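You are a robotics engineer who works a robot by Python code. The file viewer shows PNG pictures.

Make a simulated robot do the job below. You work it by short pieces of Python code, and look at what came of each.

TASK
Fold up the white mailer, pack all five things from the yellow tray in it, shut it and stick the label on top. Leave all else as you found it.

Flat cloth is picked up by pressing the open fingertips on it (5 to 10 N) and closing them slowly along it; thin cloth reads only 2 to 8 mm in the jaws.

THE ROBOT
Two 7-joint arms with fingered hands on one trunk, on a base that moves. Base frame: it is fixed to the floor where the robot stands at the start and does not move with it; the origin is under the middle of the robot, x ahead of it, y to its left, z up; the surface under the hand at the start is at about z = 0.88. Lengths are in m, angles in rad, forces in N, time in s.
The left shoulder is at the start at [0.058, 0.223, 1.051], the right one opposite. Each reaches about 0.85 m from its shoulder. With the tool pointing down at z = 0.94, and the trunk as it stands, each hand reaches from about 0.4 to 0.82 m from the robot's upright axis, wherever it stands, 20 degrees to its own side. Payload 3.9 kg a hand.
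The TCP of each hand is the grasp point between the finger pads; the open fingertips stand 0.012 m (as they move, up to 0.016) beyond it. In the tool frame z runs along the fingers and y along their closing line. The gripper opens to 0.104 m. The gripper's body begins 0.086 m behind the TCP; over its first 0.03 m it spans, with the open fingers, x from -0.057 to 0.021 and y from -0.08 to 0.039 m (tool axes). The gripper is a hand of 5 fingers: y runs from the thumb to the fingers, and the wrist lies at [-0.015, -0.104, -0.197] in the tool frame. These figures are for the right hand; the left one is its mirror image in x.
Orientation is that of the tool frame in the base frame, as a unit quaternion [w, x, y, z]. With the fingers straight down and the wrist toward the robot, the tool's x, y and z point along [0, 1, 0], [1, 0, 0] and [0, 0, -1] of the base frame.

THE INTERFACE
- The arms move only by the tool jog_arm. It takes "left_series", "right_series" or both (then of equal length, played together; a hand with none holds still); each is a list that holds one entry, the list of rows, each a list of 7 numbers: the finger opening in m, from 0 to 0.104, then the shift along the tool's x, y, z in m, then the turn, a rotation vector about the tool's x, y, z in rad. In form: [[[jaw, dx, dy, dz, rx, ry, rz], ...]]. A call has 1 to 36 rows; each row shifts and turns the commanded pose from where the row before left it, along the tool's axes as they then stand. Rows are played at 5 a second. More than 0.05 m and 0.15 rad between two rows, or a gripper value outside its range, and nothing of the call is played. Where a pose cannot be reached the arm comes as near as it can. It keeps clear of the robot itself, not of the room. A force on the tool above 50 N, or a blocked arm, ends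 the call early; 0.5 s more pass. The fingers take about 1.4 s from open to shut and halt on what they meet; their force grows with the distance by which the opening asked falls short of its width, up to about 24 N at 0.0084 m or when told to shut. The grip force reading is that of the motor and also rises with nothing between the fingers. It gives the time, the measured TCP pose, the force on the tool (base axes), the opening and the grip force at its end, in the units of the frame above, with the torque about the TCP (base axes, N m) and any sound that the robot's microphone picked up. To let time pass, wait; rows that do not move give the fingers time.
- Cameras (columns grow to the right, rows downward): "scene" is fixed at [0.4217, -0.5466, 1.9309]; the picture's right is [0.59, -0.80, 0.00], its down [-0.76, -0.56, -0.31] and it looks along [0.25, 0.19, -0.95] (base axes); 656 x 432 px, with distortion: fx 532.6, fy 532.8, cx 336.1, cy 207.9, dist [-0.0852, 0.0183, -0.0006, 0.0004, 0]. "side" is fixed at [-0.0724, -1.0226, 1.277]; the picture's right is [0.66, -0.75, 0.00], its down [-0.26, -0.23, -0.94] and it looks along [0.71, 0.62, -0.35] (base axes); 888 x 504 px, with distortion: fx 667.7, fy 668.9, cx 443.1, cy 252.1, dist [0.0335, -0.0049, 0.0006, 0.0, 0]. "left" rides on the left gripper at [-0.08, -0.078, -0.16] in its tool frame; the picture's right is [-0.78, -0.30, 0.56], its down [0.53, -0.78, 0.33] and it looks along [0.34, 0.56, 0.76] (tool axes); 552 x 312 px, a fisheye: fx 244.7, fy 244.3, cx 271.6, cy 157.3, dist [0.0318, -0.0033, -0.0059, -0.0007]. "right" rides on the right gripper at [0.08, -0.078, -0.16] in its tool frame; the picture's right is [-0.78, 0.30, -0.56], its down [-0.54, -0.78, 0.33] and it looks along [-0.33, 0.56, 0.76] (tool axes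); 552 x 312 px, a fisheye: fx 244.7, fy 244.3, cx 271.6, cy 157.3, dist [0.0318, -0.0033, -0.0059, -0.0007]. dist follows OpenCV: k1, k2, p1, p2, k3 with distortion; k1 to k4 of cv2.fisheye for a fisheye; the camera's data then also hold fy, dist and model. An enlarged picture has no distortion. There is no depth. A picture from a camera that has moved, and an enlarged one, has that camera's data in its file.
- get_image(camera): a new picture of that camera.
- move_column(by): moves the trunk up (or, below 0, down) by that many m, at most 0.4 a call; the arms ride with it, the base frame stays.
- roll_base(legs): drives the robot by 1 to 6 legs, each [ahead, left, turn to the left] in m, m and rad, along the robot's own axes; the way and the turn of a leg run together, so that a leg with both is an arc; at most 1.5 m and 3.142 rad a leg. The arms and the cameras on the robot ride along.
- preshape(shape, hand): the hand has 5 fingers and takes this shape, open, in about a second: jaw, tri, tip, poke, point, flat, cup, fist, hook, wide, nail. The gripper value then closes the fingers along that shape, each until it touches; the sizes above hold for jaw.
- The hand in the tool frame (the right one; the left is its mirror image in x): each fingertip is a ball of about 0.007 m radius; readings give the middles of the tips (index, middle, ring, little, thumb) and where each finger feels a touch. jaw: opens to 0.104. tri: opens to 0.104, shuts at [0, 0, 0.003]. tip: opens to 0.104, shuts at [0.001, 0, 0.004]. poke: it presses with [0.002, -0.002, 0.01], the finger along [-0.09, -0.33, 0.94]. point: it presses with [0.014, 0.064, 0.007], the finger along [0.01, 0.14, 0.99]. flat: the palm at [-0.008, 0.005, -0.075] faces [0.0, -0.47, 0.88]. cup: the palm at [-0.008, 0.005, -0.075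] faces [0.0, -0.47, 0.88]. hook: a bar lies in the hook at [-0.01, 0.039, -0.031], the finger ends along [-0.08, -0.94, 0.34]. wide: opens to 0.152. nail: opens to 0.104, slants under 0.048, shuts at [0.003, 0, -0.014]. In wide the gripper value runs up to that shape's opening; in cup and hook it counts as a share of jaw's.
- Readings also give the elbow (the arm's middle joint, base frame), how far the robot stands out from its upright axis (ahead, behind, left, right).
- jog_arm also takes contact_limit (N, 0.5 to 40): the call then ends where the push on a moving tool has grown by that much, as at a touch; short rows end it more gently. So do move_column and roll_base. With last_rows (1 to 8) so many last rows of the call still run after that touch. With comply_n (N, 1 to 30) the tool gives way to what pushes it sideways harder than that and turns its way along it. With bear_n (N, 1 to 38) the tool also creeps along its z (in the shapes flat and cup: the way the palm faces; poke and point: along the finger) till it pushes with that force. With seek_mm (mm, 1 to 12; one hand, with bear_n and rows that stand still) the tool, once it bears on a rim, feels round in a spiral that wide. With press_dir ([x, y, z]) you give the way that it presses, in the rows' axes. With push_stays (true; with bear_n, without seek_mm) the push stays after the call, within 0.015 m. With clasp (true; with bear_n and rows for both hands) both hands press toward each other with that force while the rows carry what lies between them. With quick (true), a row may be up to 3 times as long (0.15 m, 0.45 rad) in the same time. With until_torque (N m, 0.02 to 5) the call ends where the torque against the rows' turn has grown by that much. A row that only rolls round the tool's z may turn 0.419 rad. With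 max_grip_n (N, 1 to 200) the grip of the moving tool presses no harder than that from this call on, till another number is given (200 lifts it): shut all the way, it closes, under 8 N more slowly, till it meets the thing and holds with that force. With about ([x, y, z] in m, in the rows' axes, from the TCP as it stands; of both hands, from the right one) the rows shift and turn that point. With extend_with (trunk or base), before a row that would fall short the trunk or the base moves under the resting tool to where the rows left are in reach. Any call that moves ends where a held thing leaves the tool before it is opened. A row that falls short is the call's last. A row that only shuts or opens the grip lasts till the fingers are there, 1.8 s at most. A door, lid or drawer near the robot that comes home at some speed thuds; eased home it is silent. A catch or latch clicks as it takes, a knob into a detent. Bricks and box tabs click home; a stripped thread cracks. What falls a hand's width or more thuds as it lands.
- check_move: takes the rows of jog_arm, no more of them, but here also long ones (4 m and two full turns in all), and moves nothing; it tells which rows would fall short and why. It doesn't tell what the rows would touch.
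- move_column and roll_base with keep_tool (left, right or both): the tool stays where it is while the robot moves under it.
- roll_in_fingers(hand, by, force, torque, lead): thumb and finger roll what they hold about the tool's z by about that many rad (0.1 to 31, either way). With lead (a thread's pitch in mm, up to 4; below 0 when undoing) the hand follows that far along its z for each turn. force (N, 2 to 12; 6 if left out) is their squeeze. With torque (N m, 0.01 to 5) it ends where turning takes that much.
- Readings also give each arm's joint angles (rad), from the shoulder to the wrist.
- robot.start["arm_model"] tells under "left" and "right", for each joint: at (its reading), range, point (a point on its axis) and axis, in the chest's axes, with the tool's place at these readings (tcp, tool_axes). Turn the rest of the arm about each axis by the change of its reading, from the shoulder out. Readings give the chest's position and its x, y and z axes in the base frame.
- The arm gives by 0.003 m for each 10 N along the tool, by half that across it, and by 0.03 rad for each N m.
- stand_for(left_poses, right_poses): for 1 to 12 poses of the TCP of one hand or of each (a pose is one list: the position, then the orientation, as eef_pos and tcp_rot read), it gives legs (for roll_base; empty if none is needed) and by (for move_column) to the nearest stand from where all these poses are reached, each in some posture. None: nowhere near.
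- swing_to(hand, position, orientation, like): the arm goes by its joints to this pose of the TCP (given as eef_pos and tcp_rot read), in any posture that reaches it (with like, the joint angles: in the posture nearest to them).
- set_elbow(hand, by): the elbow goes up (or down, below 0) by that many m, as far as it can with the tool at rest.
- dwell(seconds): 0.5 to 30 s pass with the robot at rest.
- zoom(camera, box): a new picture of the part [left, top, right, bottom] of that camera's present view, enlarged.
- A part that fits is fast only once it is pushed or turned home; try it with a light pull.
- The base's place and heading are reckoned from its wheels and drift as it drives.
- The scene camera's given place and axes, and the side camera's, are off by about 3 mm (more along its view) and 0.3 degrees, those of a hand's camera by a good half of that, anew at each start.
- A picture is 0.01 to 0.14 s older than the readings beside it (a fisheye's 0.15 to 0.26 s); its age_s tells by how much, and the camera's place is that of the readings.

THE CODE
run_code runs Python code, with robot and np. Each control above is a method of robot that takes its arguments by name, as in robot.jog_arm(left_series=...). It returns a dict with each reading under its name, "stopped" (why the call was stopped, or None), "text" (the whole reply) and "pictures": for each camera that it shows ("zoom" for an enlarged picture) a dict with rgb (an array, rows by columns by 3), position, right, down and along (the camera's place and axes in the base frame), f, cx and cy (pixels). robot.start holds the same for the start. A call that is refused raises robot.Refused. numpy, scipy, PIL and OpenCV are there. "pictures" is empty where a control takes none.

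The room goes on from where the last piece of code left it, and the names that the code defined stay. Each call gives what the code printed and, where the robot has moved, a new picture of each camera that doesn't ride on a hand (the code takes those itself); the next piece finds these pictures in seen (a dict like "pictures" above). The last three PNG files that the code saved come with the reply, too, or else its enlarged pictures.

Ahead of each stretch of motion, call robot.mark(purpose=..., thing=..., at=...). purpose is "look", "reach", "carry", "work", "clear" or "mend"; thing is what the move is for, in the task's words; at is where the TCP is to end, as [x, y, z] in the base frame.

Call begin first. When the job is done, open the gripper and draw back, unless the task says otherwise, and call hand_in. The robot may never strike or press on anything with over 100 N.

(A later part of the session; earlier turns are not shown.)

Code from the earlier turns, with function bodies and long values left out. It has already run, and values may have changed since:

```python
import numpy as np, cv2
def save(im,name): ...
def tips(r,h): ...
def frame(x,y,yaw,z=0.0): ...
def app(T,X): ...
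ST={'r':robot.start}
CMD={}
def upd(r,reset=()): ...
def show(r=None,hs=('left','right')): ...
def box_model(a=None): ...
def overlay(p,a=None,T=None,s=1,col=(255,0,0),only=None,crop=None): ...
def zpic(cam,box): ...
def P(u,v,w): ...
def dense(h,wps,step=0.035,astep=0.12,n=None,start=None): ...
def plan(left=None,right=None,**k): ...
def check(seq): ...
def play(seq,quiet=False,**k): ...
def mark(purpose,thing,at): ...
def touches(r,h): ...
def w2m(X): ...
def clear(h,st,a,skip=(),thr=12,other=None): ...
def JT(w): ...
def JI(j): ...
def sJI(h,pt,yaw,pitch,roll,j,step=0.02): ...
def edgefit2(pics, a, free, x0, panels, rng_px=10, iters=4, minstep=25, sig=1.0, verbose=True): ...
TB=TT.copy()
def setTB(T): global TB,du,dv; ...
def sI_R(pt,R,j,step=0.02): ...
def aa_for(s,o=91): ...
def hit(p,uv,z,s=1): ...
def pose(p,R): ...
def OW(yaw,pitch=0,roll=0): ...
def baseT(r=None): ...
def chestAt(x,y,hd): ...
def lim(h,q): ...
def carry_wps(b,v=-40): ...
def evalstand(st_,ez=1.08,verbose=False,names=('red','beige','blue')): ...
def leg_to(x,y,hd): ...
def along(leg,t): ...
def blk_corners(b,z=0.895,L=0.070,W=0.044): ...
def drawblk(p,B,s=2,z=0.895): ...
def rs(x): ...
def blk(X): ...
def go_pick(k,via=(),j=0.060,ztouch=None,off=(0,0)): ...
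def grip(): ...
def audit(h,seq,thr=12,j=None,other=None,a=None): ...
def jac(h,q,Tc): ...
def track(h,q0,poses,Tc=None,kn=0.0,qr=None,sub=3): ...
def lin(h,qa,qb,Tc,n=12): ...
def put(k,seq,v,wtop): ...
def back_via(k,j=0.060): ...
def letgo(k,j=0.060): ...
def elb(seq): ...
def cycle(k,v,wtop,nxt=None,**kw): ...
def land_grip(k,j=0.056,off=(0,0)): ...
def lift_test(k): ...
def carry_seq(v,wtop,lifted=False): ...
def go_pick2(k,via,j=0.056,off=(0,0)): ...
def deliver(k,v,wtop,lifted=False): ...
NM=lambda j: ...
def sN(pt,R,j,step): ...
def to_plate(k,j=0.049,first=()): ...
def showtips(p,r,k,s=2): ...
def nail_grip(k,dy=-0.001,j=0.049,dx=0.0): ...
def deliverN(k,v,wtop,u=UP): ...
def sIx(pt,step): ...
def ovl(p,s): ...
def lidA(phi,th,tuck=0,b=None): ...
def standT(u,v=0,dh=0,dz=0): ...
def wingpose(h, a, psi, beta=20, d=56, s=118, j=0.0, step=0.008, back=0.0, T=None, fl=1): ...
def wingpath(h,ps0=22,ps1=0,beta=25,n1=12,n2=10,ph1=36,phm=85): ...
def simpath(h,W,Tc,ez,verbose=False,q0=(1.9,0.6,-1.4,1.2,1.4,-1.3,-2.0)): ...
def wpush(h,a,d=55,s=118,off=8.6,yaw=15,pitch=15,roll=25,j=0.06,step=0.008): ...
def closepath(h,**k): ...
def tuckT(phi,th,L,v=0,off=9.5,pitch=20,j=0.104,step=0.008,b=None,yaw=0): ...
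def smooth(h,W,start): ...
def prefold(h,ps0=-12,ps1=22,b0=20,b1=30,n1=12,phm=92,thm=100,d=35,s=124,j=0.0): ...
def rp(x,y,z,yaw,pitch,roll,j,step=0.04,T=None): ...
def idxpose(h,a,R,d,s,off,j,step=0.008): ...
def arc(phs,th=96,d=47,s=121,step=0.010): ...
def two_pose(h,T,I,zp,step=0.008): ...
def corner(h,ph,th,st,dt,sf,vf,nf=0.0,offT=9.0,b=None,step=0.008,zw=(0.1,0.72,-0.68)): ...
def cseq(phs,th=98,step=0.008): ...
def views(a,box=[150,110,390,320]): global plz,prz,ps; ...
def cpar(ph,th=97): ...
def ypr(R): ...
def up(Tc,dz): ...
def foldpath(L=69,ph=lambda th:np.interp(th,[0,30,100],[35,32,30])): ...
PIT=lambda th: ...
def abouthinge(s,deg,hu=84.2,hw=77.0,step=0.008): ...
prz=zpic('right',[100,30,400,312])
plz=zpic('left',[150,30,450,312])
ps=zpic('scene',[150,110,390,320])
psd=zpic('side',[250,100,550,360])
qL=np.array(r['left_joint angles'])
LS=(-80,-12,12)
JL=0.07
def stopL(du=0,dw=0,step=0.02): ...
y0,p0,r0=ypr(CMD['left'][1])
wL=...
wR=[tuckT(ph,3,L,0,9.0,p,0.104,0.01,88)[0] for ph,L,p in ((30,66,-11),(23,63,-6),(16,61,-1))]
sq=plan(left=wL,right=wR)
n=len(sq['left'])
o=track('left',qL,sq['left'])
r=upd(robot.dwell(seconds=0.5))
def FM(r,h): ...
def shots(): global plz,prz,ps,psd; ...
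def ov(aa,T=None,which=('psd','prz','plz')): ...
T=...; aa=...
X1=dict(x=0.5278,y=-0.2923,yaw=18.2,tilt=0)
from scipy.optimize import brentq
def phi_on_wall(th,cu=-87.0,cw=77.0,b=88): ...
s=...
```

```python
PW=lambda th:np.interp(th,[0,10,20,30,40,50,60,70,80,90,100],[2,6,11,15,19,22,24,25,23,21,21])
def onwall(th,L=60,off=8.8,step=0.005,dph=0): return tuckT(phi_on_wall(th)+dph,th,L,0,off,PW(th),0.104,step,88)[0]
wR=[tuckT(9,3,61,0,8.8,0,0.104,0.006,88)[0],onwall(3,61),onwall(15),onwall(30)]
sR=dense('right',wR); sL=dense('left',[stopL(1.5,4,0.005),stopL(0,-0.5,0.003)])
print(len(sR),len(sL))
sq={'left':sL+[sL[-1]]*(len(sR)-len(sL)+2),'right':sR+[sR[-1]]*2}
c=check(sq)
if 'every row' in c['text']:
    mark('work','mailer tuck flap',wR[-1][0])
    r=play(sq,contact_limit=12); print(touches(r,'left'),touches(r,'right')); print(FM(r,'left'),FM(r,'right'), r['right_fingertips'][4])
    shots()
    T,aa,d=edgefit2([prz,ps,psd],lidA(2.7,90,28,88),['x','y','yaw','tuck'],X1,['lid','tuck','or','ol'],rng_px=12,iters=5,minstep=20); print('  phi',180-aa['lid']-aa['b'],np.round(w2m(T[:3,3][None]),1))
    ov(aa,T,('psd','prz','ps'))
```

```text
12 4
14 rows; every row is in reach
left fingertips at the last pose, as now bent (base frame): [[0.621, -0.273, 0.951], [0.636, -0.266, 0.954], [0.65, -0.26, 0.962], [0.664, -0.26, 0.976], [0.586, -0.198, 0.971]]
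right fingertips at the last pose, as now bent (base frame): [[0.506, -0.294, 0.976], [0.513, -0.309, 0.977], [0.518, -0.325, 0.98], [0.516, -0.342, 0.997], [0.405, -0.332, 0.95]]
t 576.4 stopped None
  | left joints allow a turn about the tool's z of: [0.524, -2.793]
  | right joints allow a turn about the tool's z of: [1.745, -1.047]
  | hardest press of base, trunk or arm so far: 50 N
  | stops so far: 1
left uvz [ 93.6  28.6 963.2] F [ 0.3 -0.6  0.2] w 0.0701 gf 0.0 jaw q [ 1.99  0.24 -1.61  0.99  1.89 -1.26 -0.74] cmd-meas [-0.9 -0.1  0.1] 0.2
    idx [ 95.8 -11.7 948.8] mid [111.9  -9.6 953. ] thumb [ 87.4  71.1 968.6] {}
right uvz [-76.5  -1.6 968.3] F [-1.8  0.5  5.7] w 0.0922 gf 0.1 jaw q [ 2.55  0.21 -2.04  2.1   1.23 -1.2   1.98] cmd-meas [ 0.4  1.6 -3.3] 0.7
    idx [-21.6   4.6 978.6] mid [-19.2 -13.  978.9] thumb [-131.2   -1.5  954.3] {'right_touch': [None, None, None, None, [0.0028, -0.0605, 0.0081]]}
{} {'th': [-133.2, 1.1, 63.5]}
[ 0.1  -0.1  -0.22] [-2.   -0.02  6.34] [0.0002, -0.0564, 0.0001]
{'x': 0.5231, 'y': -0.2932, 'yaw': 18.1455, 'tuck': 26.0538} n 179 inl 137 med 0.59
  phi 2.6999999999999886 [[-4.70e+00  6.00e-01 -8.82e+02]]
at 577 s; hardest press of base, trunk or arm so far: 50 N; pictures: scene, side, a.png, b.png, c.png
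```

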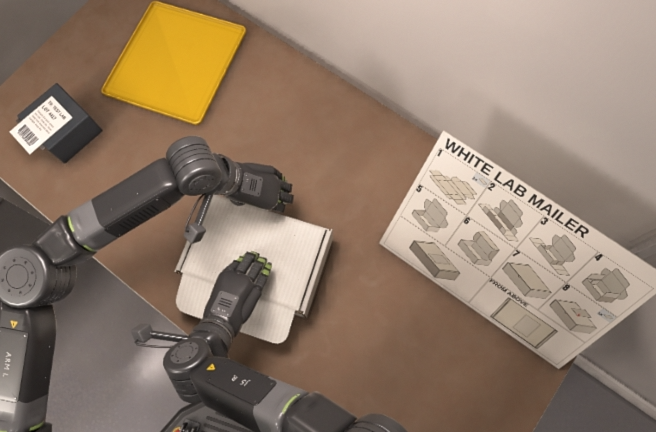

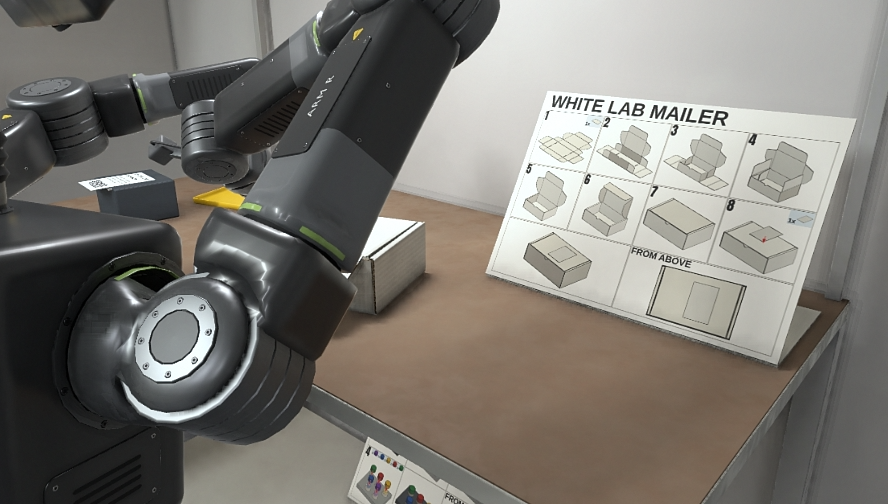

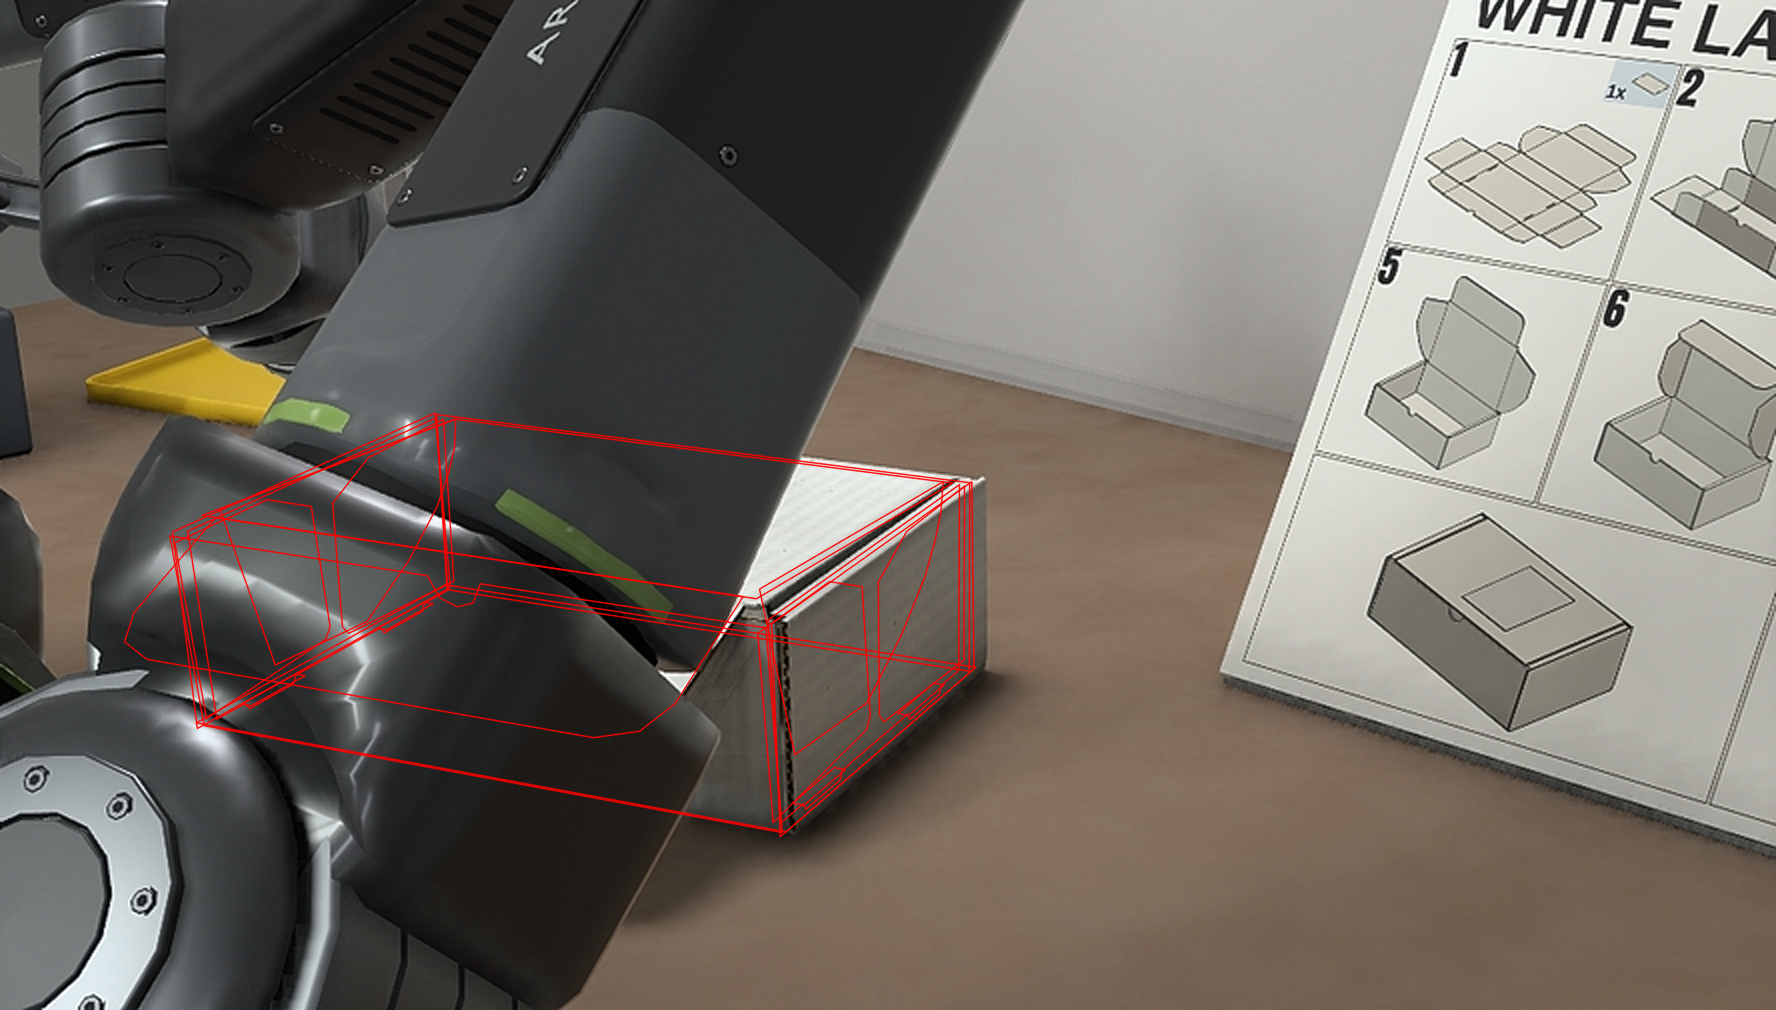

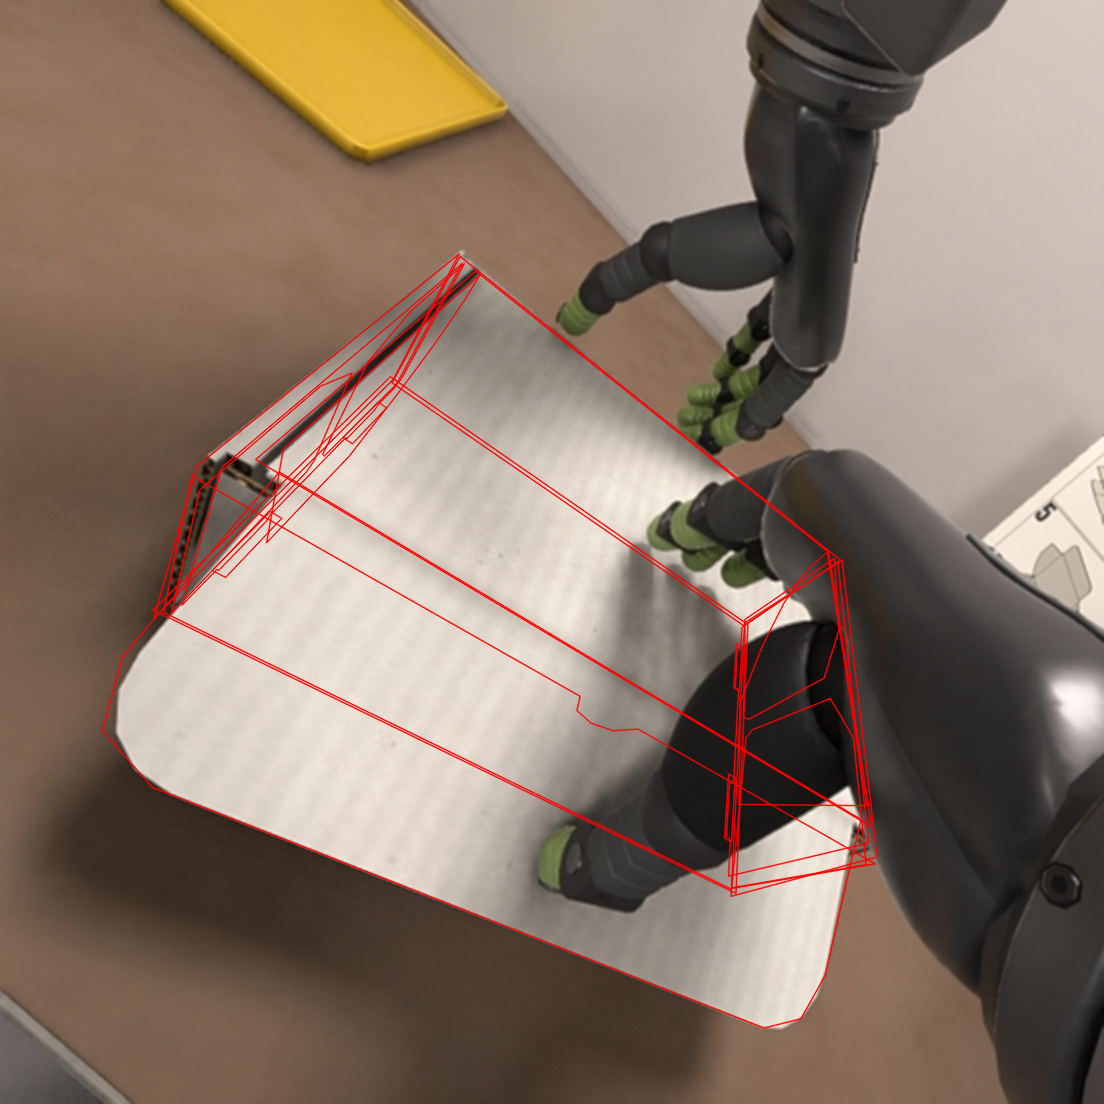

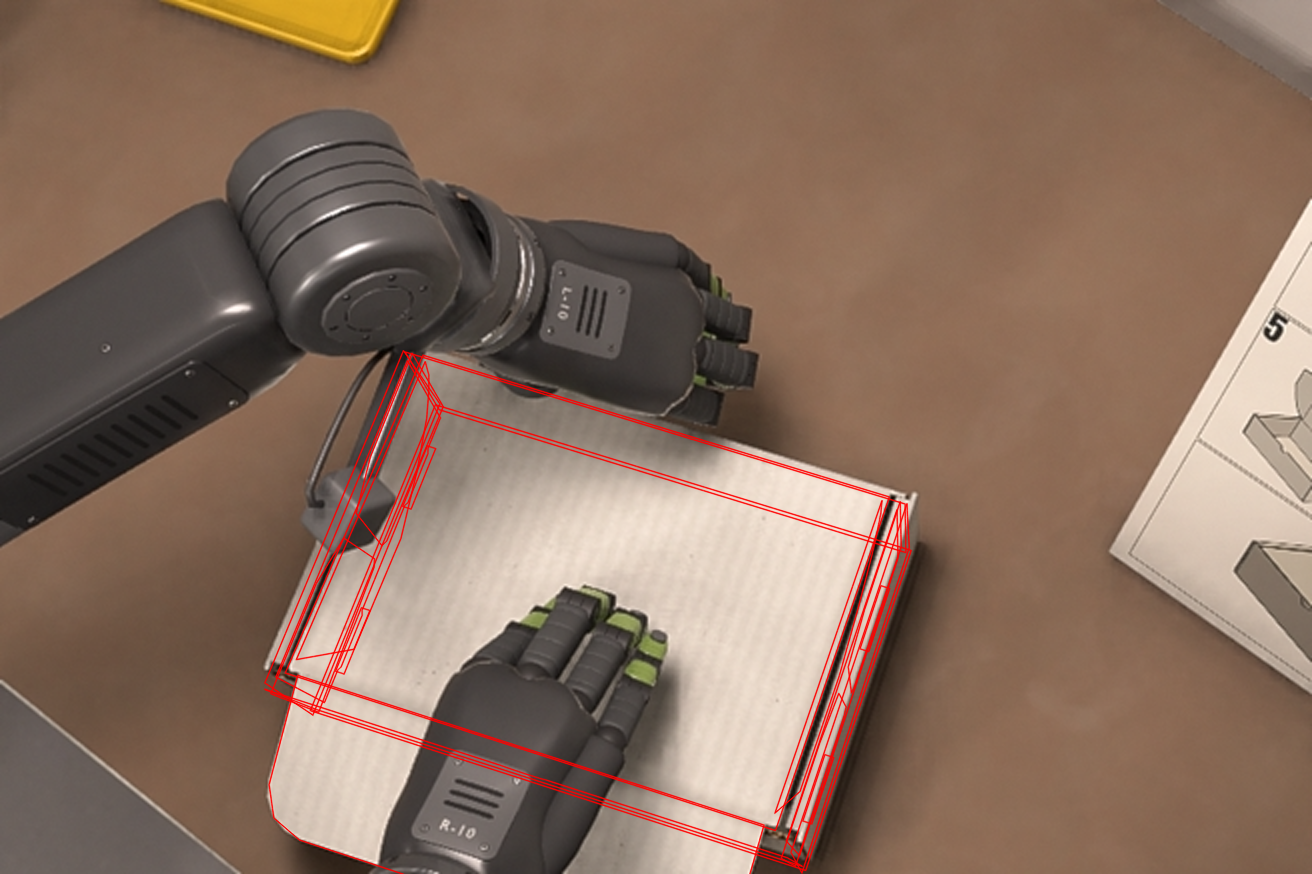

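```python
a=lidA(2,90,26,91)
T,aa,d=edgefit2([ps,psd,prz],a,['x','y','yaw'],X1,['or','ol'],rng_px=8,iters=4,minstep=15); print(np.round(w2m(T[:3,3][None]),1))
for pics in ([prz],[ps,psd],[prz,ps,psd,plz]):
    T,aa,d=edgefit2(pics,a,['b','tuck'],X1,['lid','tuck'],rng_px=10,iters=5,minstep=20); print('  phi',180-aa['lid']-aa['b'])
z1=zpic('scene',[280,270,340,330]); z2=zpic('side',[340,230,420,290]); z3=zpic('right',[130,100,230,200])
save(overlay(z1,aa,s=1),'a.png'); save(overlay(z2,aa,s=1),'b.png'); save(np.hstack([z3['rgb'],overlay(z3,aa,s=1)]),'c.png')
```

```text
{'x': 0.534, 'y': -0.2899, 'yaw': 17.9637} n 79 inl 59 med 0.63
[[ 6.60e+00  3.00e-01 -8.82e+02]]
{'b': 90.9455, 'tuck': 24.4458} n 59 inl 41 med 0.39
  phi 2.0544686086589934
{'b': 90.6627, 'tuck': 23.2816} n 94 inl 78 med 1.0
  phi 2.337348488414733
{'b': 90.9874, 'tuck': 25.0016} n 207 inl 126 med 1.0
  phi 2.0126247026210393
at 579 s; hardest press of base, trunk or arm so far: 50 N; pictures: a.png, b.png, c.png
```

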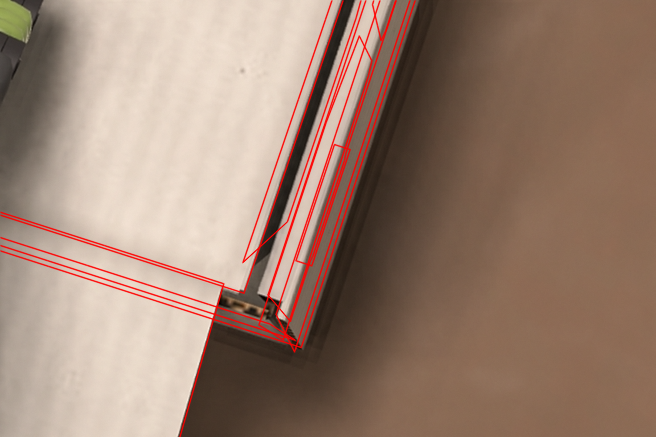

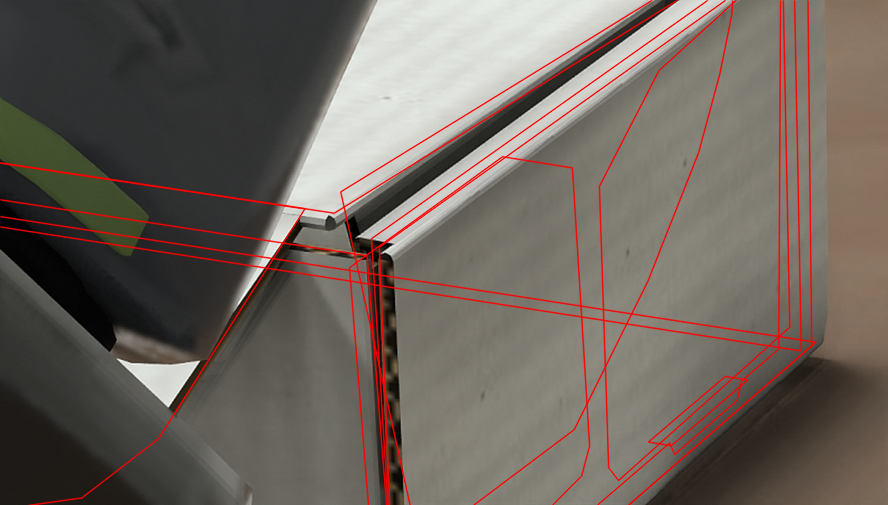

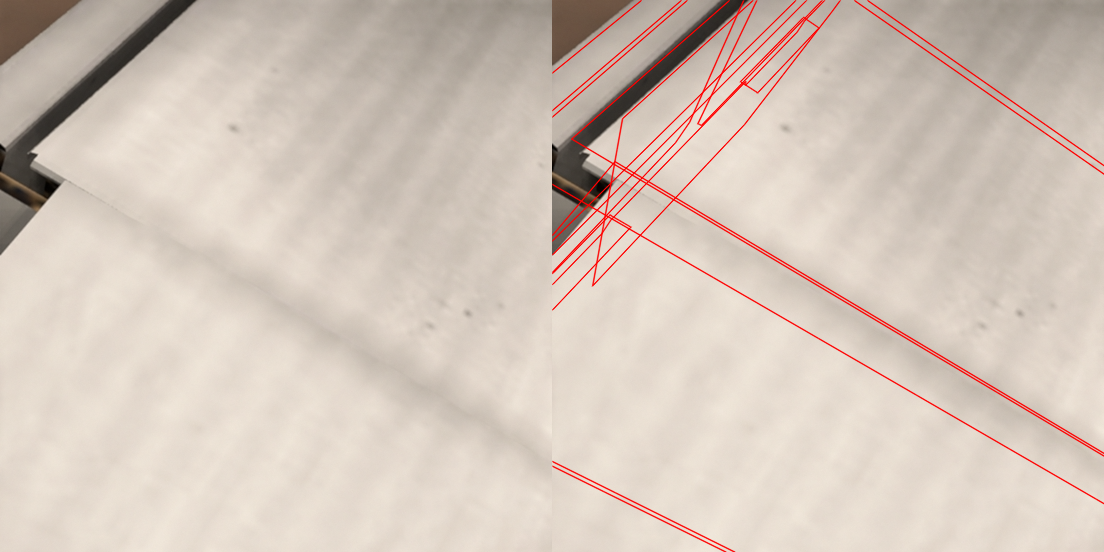

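```python
BB=91
def onwall(th,L=60,off=5.0,step=0.006,dph=0,cu=-85.5): return tuckT(phi_on_wall(th,cu,77,BB)+dph,th,L,0,off,PW(th),0.104,step,BB)[0]
for th in (30,40,50,60,70,76,80,85,90):
    ph=phi_on_wall(th,-85.5,77,BB); s=onwall(th); print(th,round(ph,1),np.round(w2m(s[0]+s[1]@JT(.104))),[c for c in clear('right',s,lidA(ph,90,th,BB),thr=8) if c[0]!='thumb'])
print(np.round(w2m(CMD['right'][0]+CMD['right'][1]@JT(.104))))
PW=lambda th:np.interp(th,[0,10,20,30,40,50,60,70,80,90,100],[2,6,11,16,21,25,28,29,27,23,22])
wR=[onwall(t) for t in (40,52,64,76)]
sR=dense('right',wR); sL=dense('left',[stopL(-6.0,0.5,0.003)])
sq={'left':sL+[sL[-1]]*(len(sR)-len(sL)+2),'right':sR+[sR[-1]]*2}
print([ [c for c in clear('right',onwall(t),lidA(phi_on_wall(t,-85.5,77,BB),90,t,BB),thr=8) if c[0]!='thumb'] for t in (40,52,64,76)])
c=check(sq)
if 'every row' in c['text']:
    mark('work','mailer tuck flap',wR[-1][0])
    r=play(sq,contact_limit=12); print(touches(r,'left'),touches(r,'right')); print(FM(r,'left'),FM(r,'right'), r['right_fingertips'][4])
    shots()
    T,aa,d=edgefit2([prz,ps,psd],lidA(6,90,72,BB),['lid','tuck'],X1,['lid','tuck'],rng_px=12,iters=5,minstep=20); print('  phi',180-aa['lid']-aa['b'],np.round(w2m(T[:3,3][None]),1))
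    psd=zpic('side',[310,190,450,330])
    ov(aa,T,('psd','prz','ps'))
```

```text
30 1.7 [-135.    0.   58.] [('fing', 'lid', -1)]
40 2.3 [-130.    0.   50.] [('fing', 'lid', -1)]
50 3.0 [-124.    0.   45.] [('fing', 'lid', -2)]
60 4.2 [-117.    0.   42.] [('fing', 'lid', -3)]
70 6.0 [-110.    0.   42.] [('fing', 'lid', -3)]
76 7.8 [-105.    0.   45.] [('fing', 'lid', -4)]
80 9.6 [-102.    0.   49.] [('fing', 'lid', -3)]
85 12.6 [-99.   0.  56.] [('fing', 'lid', -1)]
90 16.9 [-95.   0.  67.] [('fing', 'lid', 4)]
[-133.    0.   65.]
[[('fing', 'lid', 3)], [('fing', 'lid', 4)], [('fing', 'lid', 4)], [('fing', 'lid', 3)]]
8 rows; every row is in reach
left fingertips at the last pose, as now bent (base frame): [[0.615, -0.275, 0.952], [0.63, -0.268, 0.955], [0.644, -0.262, 0.963], [0.658, -0.261, 0.977], [0.581, -0.199, 0.972]]
right fingertips at the last pose, as now bent (base frame): [[0.524, -0.288, 0.98], [0.531, -0.304, 0.981], [0.535, -0.319, 0.984], [0.529, -0.338, 1.0], [0.43, -0.324, 0.93]]
t 583.2 stopped None
  | left joints allow a turn about the tool's z of: [0.524, -2.793]
  | right joints allow a turn about the tool's z of: [1.222, -1.396]
  | hardest press of base, trunk or arm so far: 50 N
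  | stops so far: 1
left uvz [ 88.6  31.4 966.6] F [6.7 0.9 0. ] w 0.0684 gf 0.1 jaw q [ 2.    0.26 -1.61  1.03  1.88 -1.26 -0.72] cmd-meas [-2.  -2.9 -2.3] 0.2
    idx [ 91.2  -8.6 953.8] mid [107.   -6.8 956.4] thumb [ 83.7  73.9 973. ] {'left_touch': [[-0.0135, 0.0459, -0.012], None, None, None, [-0.0014, -0.0473, 0.0096]]}
right uvz [-5.60e+01 -6.00e-01  9.57e+02] F [-8.8 -1.7  0.6] w 0.0941 gf 0.1 jaw q [ 2.38  0.21 -2.    2.18  0.87 -1.45  2.11] cmd-meas [2.1 0.6 0.3] 0.7
    idx [ -4.9   6.  979.5] mid [ -2.6 -11.6 980.4] thumb [-1.104e+02 -1.000e-01  9.282e+02] {'right_touch': [None, None, None, None, [0.0009, -0.0575, 0.005]]}
{'idx': [81.3, -17.4, 83.8], 'th': [80.8, 79.0, 84.9]} {'th': [-104.7, -0.3, 44.0]}
[ 7.01  1.61 -0.03] [-7.63 -1.22  0.34] [0.0011, -0.0615, 0.0005]
{'lid': 84.2093, 'tuck': 63.237} n 128 inl 79 med 1.15
  phi 4.7907227191374915 [[   0.    0. -882.]]
at 585 s; hardest press of base, trunk or arm so far: 50 N; pictures: scene, side, a.png, b.png, c.png
```

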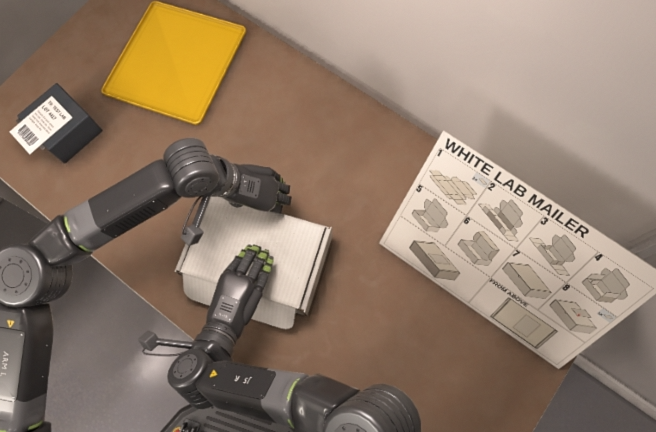

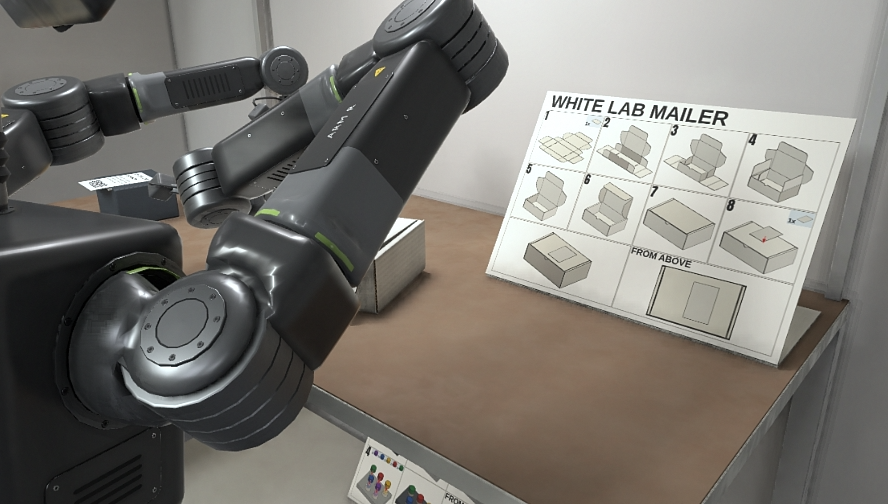

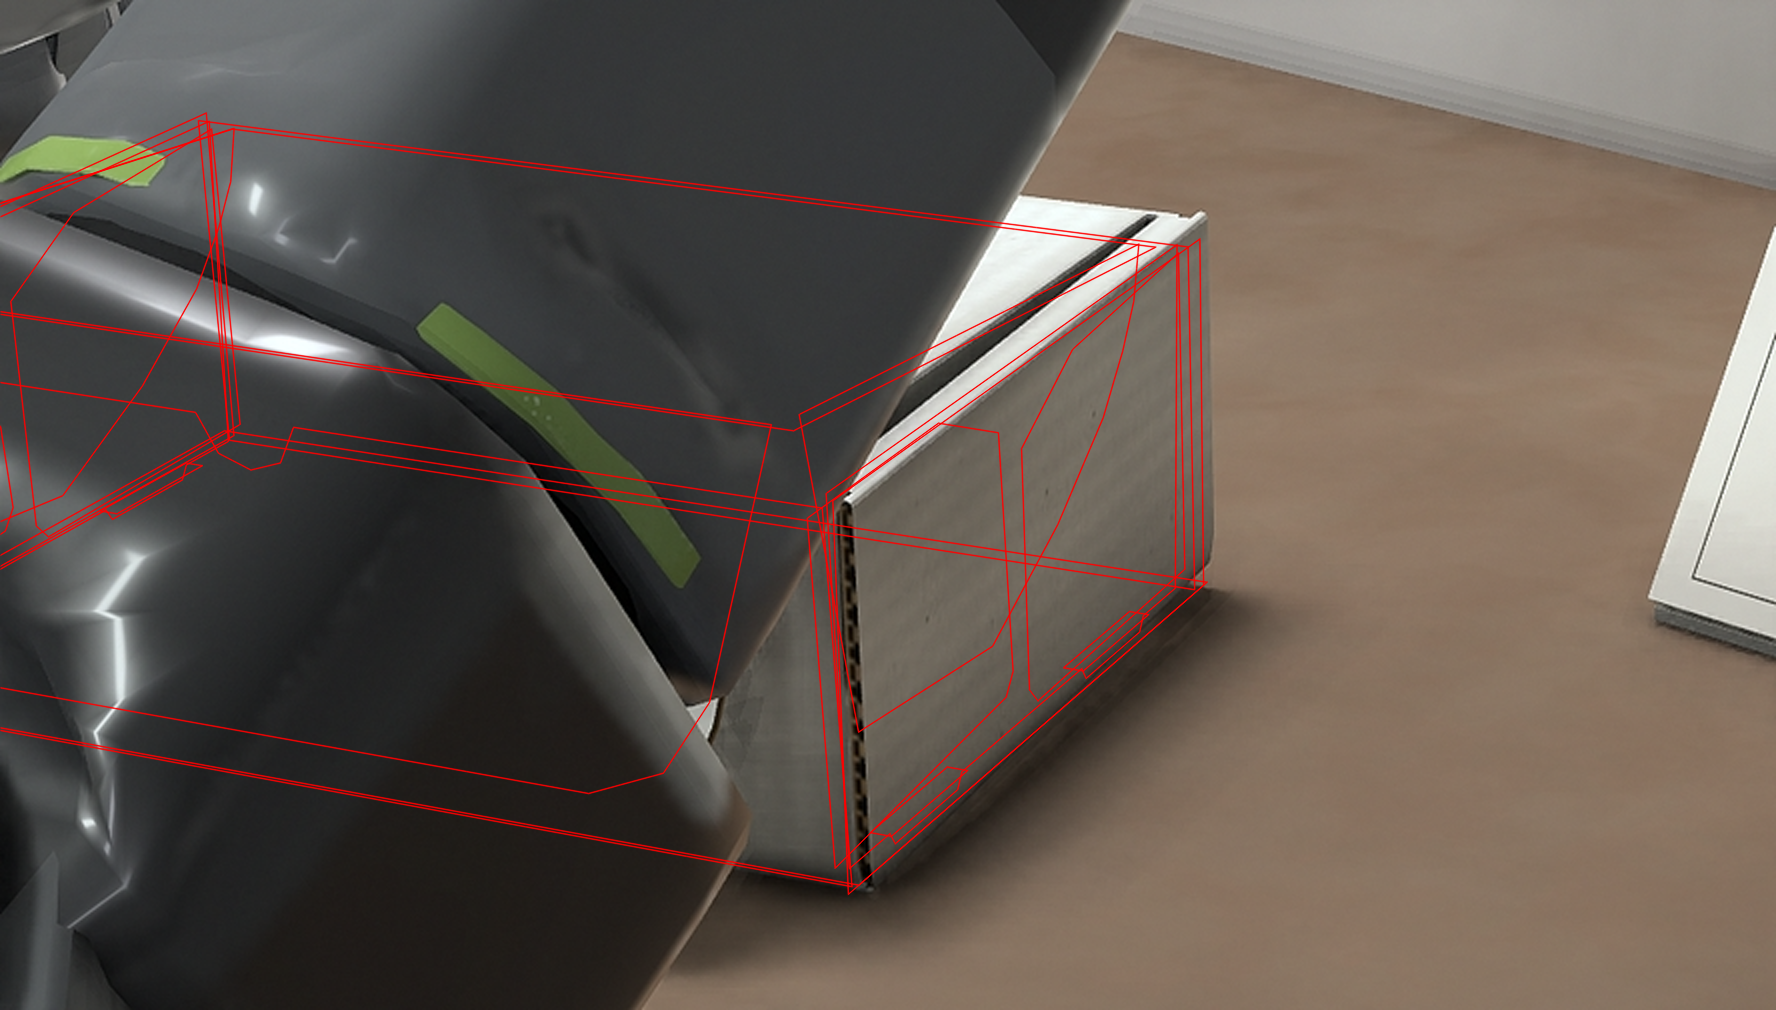

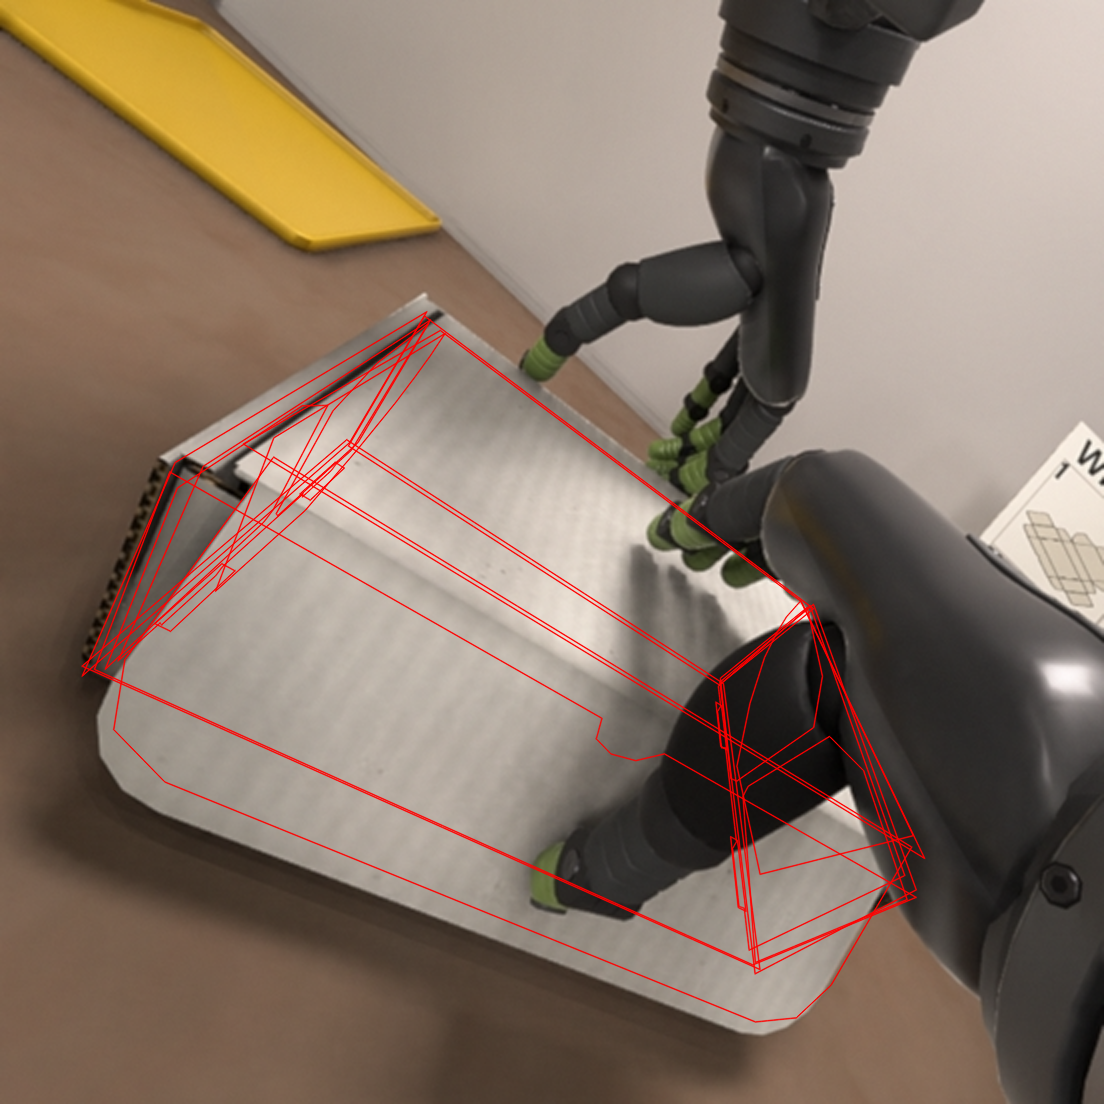

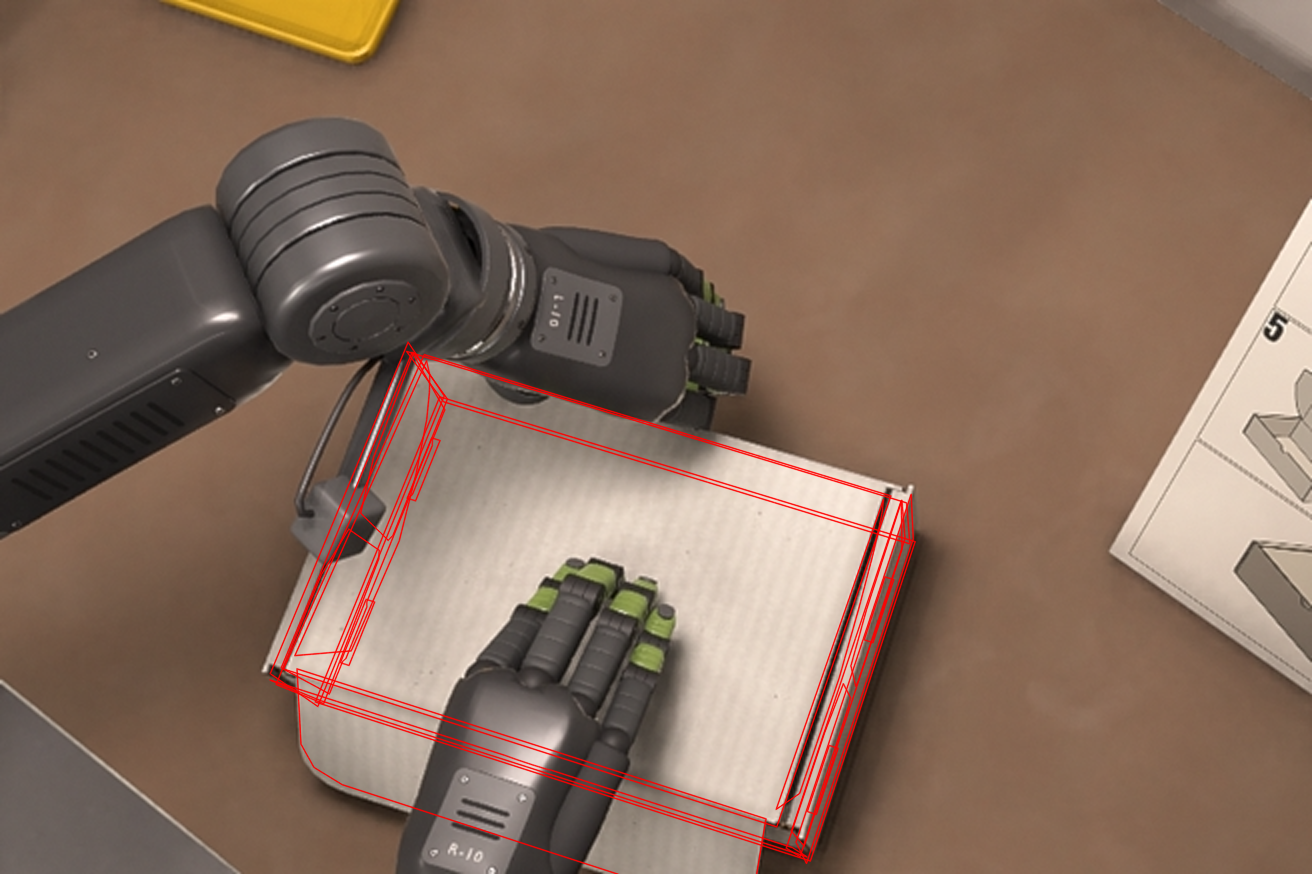

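```python
wR=[tuckT(ph,th,L,0,off,p,0.104,0.006,BB)[0] for ph,th,L,off,p in ((7,79,59,4.5,29.5),(11,84,59,4.5,30),(16,89,59,4.5,30),(22,93,59,4.5,30),(28.5,97,59,4.5,30))]
for s in wR: print(np.round(w2m(s[0]+s[1]@JT(.104)),1))
sq=plan(right=wR); sq['right']+=[sq['right'][-1]]*2
print(clear('right',wR[-1],lidA(28.5,90,97,BB),thr=12,other=CMD['left']))
c=check(sq)
if 'every row' in c['text']:
    mark('work','mailer tuck flap',wR[-1][0])
    r=play(sq,contact_limit=7); show(r,('left',)); print(touches(r,'left'),touches(r,'right')); print(FM(r,'left'),FM(r,'right'), r['right_fingertips'][4])
    shots()
    T,aa,d=edgefit2([prz,ps,psd],lidA(26,90,94,BB),['lid','tuck'],X1,['lid','tuck'],rng_px=14,iters=5,minstep=20); print('  phi',180-aa['lid']-aa['b'],np.round(w2m(T[:3,3][None]),1))
    psd=zpic('side',[310,170,450,330])
    ov(aa,T,('psd','prz','ps'))
```

```text
[-101.     0.    41.7]
[-98.2   0.   52.3]
[-95.    0.   65.9]
[-91.4   0.   82.5]
[-86.1   0.  100. ]
[('thumb', 'tuck', -5)]
13 rows; every row is in reach
right fingertips at the last pose, as now bent (base frame): [[0.54, -0.283, 1.039], [0.547, -0.298, 1.04], [0.551, -0.314, 1.044], [0.544, -0.333, 1.058], [0.444, -0.32, 0.985]]
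t 590.5 stopped None
  | right joints allow a turn about the tool's z of: [1.396, -1.047]
  | hardest press of base, trunk or arm so far: 50 N
  | stops so far: 1
right uvz [-3.6800e+01 -3.0000e-01  1.0139e+03] F [0.6 0.5 0.1] w 0.1 gf 0.1 jaw q [ 2.44  0.26 -1.94  2.1   0.92 -1.42  1.98] cmd-meas [0.8 0.3 0.4] 0.2
    idx [  13.2    5.8 1038.8] mid [  15.4  -11.8 1039.7] thumb [-8.850e+01 -6.000e-01  9.831e+02] {}
t 590.5 stopped None
  | right joints allow a turn about the tool's z of: [1.396, -1.047]
  | hardest press of base, trunk or arm so far: 50 N
  | stops so far: 1
left uvz [ 86.6  29.5 966. ] F [-0.8  0.7 -0.2] w 0.0707 gf 0.2 jaw q [ 2.    0.26 -1.61  1.03  1.88 -1.26 -0.71] cmd-meas [ 0.1 -1.  -1.7] 0.1
    idx [ 88.5 -11.3 952.3] mid [104.9  -8.6 955.8] thumb [ 80.   72.1 973. ] {}
{} {}
[ 0.35 -0.31 -0.08] [ 0.33 -0.07  0.22] [-0.0003, -0.0601, 0.0007]
{'lid': 64.3514, 'tuck': 98.7646} n 68 inl 41 med 1.31
  phi 24.648581657564222 [[   0.    0. -882.]]
at 590 s; hardest press of base, trunk or arm so far: 50 N; pictures: scene, side, a.png, b.png, c.png
```

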